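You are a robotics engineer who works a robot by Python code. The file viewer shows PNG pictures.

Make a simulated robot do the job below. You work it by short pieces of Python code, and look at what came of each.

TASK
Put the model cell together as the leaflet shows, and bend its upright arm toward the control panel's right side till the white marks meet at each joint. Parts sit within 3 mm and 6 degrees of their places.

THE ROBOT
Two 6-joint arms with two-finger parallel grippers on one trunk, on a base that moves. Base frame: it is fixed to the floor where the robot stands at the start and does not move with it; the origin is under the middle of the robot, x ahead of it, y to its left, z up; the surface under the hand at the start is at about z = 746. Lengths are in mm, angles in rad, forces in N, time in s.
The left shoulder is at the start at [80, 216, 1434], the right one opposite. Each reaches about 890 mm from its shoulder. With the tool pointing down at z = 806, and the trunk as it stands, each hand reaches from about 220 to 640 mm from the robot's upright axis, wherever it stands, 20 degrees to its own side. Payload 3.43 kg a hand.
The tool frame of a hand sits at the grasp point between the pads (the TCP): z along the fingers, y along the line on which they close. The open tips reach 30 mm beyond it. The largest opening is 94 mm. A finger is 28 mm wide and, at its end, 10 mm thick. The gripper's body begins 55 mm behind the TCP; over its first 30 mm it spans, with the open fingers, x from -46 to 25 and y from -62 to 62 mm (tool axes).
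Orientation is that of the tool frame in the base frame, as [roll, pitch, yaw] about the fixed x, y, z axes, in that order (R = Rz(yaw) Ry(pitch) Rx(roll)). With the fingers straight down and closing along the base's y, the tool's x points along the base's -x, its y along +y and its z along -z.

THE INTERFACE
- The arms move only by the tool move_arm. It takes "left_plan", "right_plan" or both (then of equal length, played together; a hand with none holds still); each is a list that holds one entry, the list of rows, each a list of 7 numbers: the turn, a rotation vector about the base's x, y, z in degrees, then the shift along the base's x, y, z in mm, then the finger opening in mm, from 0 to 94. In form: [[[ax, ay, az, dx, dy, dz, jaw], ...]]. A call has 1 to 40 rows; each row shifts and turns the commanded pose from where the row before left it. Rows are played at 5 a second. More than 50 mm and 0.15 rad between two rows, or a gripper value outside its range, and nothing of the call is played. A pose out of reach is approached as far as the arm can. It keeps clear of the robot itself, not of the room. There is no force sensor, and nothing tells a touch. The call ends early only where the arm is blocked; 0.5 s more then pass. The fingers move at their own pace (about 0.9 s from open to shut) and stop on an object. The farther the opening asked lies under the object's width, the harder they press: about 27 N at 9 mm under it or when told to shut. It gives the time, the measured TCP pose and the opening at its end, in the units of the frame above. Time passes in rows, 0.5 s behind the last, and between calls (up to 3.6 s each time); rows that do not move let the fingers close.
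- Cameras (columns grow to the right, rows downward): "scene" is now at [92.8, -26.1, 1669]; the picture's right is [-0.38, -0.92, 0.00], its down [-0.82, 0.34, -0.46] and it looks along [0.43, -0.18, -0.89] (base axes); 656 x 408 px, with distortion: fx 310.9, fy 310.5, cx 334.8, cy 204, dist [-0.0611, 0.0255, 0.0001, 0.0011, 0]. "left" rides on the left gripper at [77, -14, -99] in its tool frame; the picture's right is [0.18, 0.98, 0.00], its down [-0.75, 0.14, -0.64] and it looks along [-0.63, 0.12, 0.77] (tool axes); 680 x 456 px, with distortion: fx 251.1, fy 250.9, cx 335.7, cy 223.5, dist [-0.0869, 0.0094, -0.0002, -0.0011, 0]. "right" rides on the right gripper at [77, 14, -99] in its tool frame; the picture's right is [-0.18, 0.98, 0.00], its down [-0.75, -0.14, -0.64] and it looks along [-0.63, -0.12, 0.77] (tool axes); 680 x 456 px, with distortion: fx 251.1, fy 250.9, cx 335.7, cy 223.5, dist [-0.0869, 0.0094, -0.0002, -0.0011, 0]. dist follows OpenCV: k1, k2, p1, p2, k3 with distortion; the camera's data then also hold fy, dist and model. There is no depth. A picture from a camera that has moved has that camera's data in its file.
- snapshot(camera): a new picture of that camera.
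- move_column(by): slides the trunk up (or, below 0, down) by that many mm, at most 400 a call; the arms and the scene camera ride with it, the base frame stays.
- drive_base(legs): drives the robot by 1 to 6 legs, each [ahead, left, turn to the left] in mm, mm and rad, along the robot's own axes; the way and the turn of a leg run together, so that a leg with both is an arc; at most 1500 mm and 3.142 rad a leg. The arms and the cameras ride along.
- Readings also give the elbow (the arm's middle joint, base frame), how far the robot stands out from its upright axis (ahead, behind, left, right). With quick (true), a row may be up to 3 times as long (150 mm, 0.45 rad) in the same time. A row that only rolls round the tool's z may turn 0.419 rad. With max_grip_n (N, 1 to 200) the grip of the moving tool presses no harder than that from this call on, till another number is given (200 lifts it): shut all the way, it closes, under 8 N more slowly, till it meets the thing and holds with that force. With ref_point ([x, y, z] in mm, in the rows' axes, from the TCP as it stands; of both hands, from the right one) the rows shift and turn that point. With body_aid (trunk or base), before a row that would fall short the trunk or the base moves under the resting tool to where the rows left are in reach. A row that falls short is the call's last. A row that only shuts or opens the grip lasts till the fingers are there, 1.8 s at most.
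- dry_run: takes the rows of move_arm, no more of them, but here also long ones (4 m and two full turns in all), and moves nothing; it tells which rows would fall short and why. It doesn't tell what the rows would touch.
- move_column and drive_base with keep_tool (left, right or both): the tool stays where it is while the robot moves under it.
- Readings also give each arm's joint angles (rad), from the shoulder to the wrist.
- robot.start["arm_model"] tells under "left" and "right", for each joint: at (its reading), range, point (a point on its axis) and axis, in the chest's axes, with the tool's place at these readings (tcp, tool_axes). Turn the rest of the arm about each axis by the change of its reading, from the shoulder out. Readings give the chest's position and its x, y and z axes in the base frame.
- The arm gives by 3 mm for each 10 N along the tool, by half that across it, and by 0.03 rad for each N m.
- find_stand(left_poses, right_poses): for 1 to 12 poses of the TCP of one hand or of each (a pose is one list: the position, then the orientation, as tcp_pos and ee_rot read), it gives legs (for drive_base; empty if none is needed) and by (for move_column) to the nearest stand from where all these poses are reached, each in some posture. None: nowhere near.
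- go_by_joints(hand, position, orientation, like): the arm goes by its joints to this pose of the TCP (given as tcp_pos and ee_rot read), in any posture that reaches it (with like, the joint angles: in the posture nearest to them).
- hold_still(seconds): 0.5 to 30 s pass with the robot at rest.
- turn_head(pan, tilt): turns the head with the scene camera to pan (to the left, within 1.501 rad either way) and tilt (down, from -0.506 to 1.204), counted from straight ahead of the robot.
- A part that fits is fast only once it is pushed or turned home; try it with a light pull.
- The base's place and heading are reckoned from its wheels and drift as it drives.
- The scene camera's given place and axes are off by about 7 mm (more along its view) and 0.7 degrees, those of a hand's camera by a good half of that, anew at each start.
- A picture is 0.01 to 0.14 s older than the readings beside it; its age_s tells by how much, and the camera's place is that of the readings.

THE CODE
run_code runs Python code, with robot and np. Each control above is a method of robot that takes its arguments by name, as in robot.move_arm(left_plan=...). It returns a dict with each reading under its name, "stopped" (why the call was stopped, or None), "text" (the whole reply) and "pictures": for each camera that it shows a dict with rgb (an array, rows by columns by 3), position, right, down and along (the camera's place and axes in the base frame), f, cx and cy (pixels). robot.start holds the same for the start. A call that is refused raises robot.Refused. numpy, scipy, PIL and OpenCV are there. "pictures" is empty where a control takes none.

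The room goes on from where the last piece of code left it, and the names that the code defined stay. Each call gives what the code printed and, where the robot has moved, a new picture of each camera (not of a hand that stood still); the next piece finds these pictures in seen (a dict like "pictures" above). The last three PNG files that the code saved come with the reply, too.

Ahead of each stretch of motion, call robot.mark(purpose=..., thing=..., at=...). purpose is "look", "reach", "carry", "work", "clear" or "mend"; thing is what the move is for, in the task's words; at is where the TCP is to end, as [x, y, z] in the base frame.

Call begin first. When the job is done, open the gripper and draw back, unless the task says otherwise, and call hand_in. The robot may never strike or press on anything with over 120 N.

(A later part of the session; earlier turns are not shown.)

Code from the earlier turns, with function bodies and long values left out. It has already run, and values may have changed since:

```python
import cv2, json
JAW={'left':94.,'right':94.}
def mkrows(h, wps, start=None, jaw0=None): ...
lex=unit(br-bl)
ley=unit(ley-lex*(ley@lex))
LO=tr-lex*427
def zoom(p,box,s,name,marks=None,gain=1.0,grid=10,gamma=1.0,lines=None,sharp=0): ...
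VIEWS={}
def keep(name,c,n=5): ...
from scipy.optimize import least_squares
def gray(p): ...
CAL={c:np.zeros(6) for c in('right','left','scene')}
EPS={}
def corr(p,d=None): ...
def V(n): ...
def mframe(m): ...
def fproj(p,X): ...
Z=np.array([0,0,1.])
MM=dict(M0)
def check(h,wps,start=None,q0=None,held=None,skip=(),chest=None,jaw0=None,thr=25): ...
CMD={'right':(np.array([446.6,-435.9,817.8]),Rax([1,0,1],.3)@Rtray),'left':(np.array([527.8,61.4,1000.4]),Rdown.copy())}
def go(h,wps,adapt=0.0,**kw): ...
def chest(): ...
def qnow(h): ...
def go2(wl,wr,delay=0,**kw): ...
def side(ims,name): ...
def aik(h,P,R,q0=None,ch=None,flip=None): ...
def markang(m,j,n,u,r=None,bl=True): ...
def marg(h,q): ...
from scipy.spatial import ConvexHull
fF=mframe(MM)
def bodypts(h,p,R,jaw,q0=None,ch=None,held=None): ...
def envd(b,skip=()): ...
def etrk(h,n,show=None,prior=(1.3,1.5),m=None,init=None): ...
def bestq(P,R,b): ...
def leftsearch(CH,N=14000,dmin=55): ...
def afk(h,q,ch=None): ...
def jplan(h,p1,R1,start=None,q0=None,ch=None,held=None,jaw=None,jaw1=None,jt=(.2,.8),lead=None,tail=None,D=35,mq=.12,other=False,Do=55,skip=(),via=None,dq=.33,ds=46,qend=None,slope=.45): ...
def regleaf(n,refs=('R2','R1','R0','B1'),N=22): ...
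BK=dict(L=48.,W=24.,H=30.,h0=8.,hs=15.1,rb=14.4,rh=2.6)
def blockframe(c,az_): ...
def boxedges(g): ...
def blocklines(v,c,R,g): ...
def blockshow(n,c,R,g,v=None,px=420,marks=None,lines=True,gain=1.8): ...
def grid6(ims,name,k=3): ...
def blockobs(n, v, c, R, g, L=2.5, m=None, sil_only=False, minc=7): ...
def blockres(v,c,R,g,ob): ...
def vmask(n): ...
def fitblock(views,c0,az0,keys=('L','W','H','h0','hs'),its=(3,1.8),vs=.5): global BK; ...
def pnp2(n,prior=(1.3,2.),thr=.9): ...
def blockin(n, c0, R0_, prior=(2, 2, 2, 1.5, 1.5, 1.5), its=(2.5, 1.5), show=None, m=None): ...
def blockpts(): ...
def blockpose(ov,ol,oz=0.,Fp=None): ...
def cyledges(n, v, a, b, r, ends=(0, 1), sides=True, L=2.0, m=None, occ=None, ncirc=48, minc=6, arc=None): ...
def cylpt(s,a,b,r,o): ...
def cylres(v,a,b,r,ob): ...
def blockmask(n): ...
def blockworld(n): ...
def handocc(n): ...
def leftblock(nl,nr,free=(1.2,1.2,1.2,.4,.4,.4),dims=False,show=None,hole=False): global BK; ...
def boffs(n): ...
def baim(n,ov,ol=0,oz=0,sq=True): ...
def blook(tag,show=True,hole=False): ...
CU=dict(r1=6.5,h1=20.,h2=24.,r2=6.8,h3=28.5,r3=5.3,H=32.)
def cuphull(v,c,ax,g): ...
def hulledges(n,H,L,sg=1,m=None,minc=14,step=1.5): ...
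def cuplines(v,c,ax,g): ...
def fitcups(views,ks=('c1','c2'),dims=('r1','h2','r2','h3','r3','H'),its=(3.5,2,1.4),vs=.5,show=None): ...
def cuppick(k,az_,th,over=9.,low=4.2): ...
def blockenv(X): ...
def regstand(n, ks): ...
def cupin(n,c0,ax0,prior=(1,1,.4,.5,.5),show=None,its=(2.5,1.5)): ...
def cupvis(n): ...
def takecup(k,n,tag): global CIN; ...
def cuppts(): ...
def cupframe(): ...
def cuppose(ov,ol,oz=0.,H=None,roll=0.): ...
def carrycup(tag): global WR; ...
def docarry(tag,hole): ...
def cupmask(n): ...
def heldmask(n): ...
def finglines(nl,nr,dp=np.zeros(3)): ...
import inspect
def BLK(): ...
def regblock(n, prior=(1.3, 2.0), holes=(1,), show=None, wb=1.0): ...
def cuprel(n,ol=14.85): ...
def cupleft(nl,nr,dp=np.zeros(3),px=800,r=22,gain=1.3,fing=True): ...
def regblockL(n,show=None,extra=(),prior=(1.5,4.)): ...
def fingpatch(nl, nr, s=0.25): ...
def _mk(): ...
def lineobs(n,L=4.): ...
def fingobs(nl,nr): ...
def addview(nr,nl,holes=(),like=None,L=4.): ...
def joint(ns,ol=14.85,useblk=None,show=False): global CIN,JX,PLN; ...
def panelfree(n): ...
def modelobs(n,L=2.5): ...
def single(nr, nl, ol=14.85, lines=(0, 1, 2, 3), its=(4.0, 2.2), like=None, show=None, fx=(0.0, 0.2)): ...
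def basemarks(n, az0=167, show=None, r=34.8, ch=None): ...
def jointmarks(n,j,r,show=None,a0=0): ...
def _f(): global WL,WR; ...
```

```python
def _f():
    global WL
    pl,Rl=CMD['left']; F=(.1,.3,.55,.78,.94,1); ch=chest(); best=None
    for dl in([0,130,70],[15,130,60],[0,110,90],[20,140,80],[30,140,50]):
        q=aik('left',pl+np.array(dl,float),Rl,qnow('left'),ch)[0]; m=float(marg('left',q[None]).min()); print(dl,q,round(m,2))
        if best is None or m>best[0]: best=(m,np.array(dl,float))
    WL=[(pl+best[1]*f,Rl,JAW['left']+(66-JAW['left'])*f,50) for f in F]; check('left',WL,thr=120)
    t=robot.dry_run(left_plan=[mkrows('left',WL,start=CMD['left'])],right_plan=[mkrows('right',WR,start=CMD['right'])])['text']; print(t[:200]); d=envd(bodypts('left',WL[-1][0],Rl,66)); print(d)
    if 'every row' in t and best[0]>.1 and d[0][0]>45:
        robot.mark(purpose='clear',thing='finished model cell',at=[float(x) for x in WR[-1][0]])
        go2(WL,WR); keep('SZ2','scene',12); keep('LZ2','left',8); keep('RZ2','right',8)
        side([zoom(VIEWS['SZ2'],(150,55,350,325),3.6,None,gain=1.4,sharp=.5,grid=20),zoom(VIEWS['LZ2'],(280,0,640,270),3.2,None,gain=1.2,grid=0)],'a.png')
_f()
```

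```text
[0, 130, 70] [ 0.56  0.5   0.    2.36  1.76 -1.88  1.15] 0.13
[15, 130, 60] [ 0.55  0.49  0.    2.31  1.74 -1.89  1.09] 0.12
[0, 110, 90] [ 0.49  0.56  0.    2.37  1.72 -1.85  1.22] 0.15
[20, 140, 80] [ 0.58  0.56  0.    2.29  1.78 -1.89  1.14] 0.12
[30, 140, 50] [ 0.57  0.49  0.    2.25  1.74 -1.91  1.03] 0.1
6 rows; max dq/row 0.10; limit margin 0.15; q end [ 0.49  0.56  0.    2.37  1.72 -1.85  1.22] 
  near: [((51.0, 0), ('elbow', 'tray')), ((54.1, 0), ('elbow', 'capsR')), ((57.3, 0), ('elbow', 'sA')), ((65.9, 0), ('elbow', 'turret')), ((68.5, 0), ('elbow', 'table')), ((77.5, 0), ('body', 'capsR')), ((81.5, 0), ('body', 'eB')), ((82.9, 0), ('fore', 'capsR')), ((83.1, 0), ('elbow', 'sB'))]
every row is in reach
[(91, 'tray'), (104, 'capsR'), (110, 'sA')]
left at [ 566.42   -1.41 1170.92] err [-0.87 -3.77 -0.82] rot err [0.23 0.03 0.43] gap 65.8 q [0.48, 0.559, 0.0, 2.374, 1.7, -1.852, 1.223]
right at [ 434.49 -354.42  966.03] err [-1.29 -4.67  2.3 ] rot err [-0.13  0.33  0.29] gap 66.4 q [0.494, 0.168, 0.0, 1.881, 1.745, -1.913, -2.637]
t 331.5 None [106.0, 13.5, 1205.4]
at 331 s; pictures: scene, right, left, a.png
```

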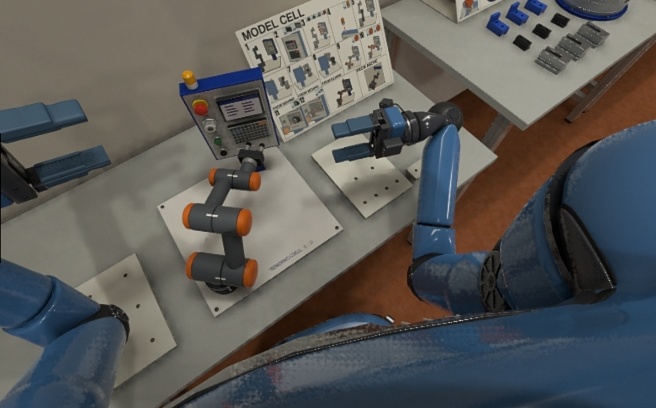

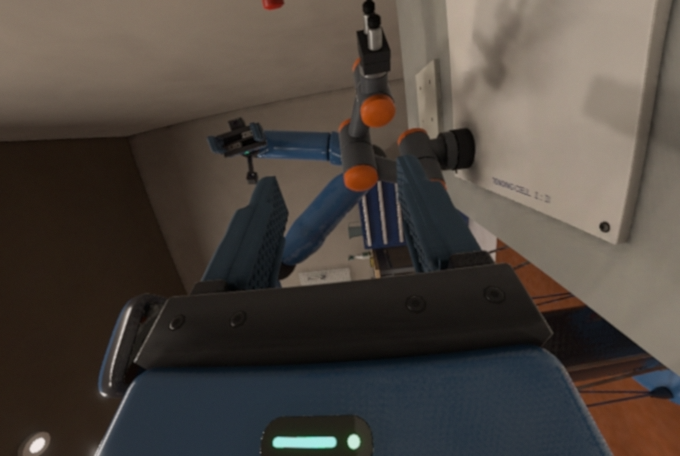

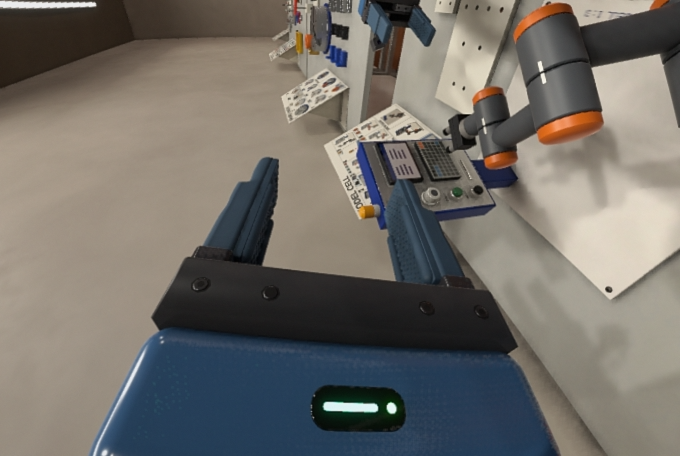

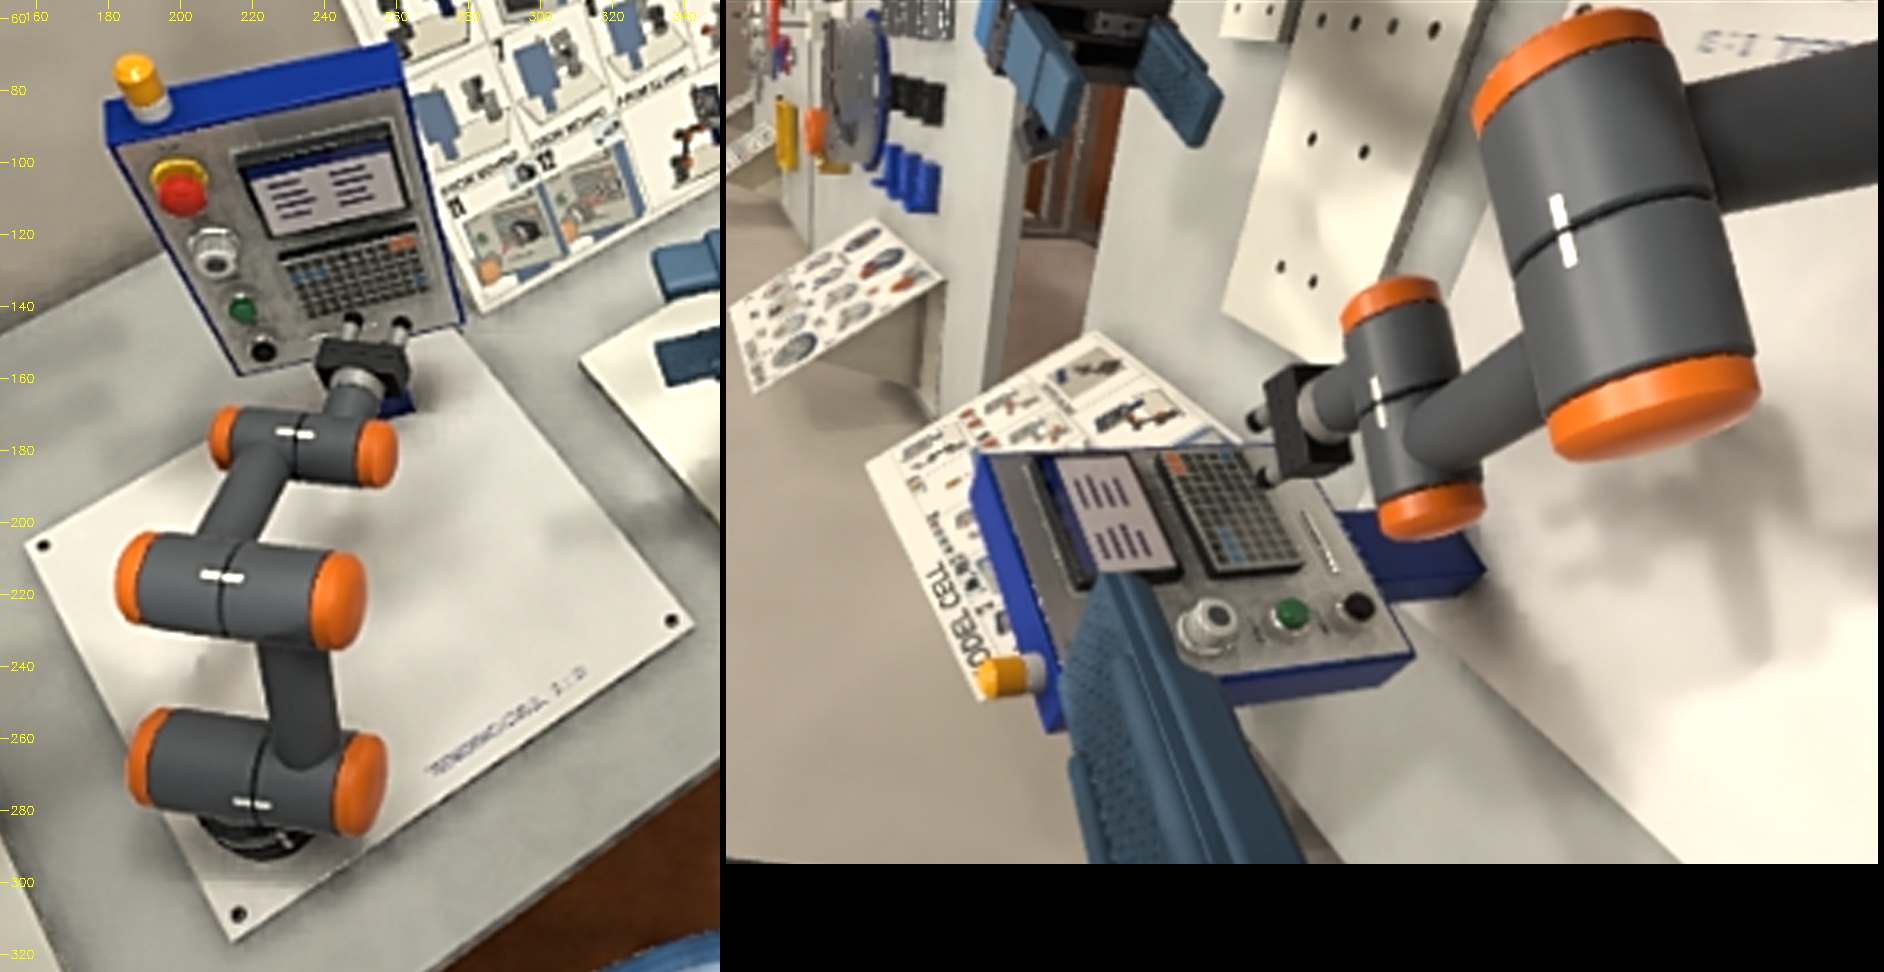

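Request:
hand_in()

```text
Handed in.
```

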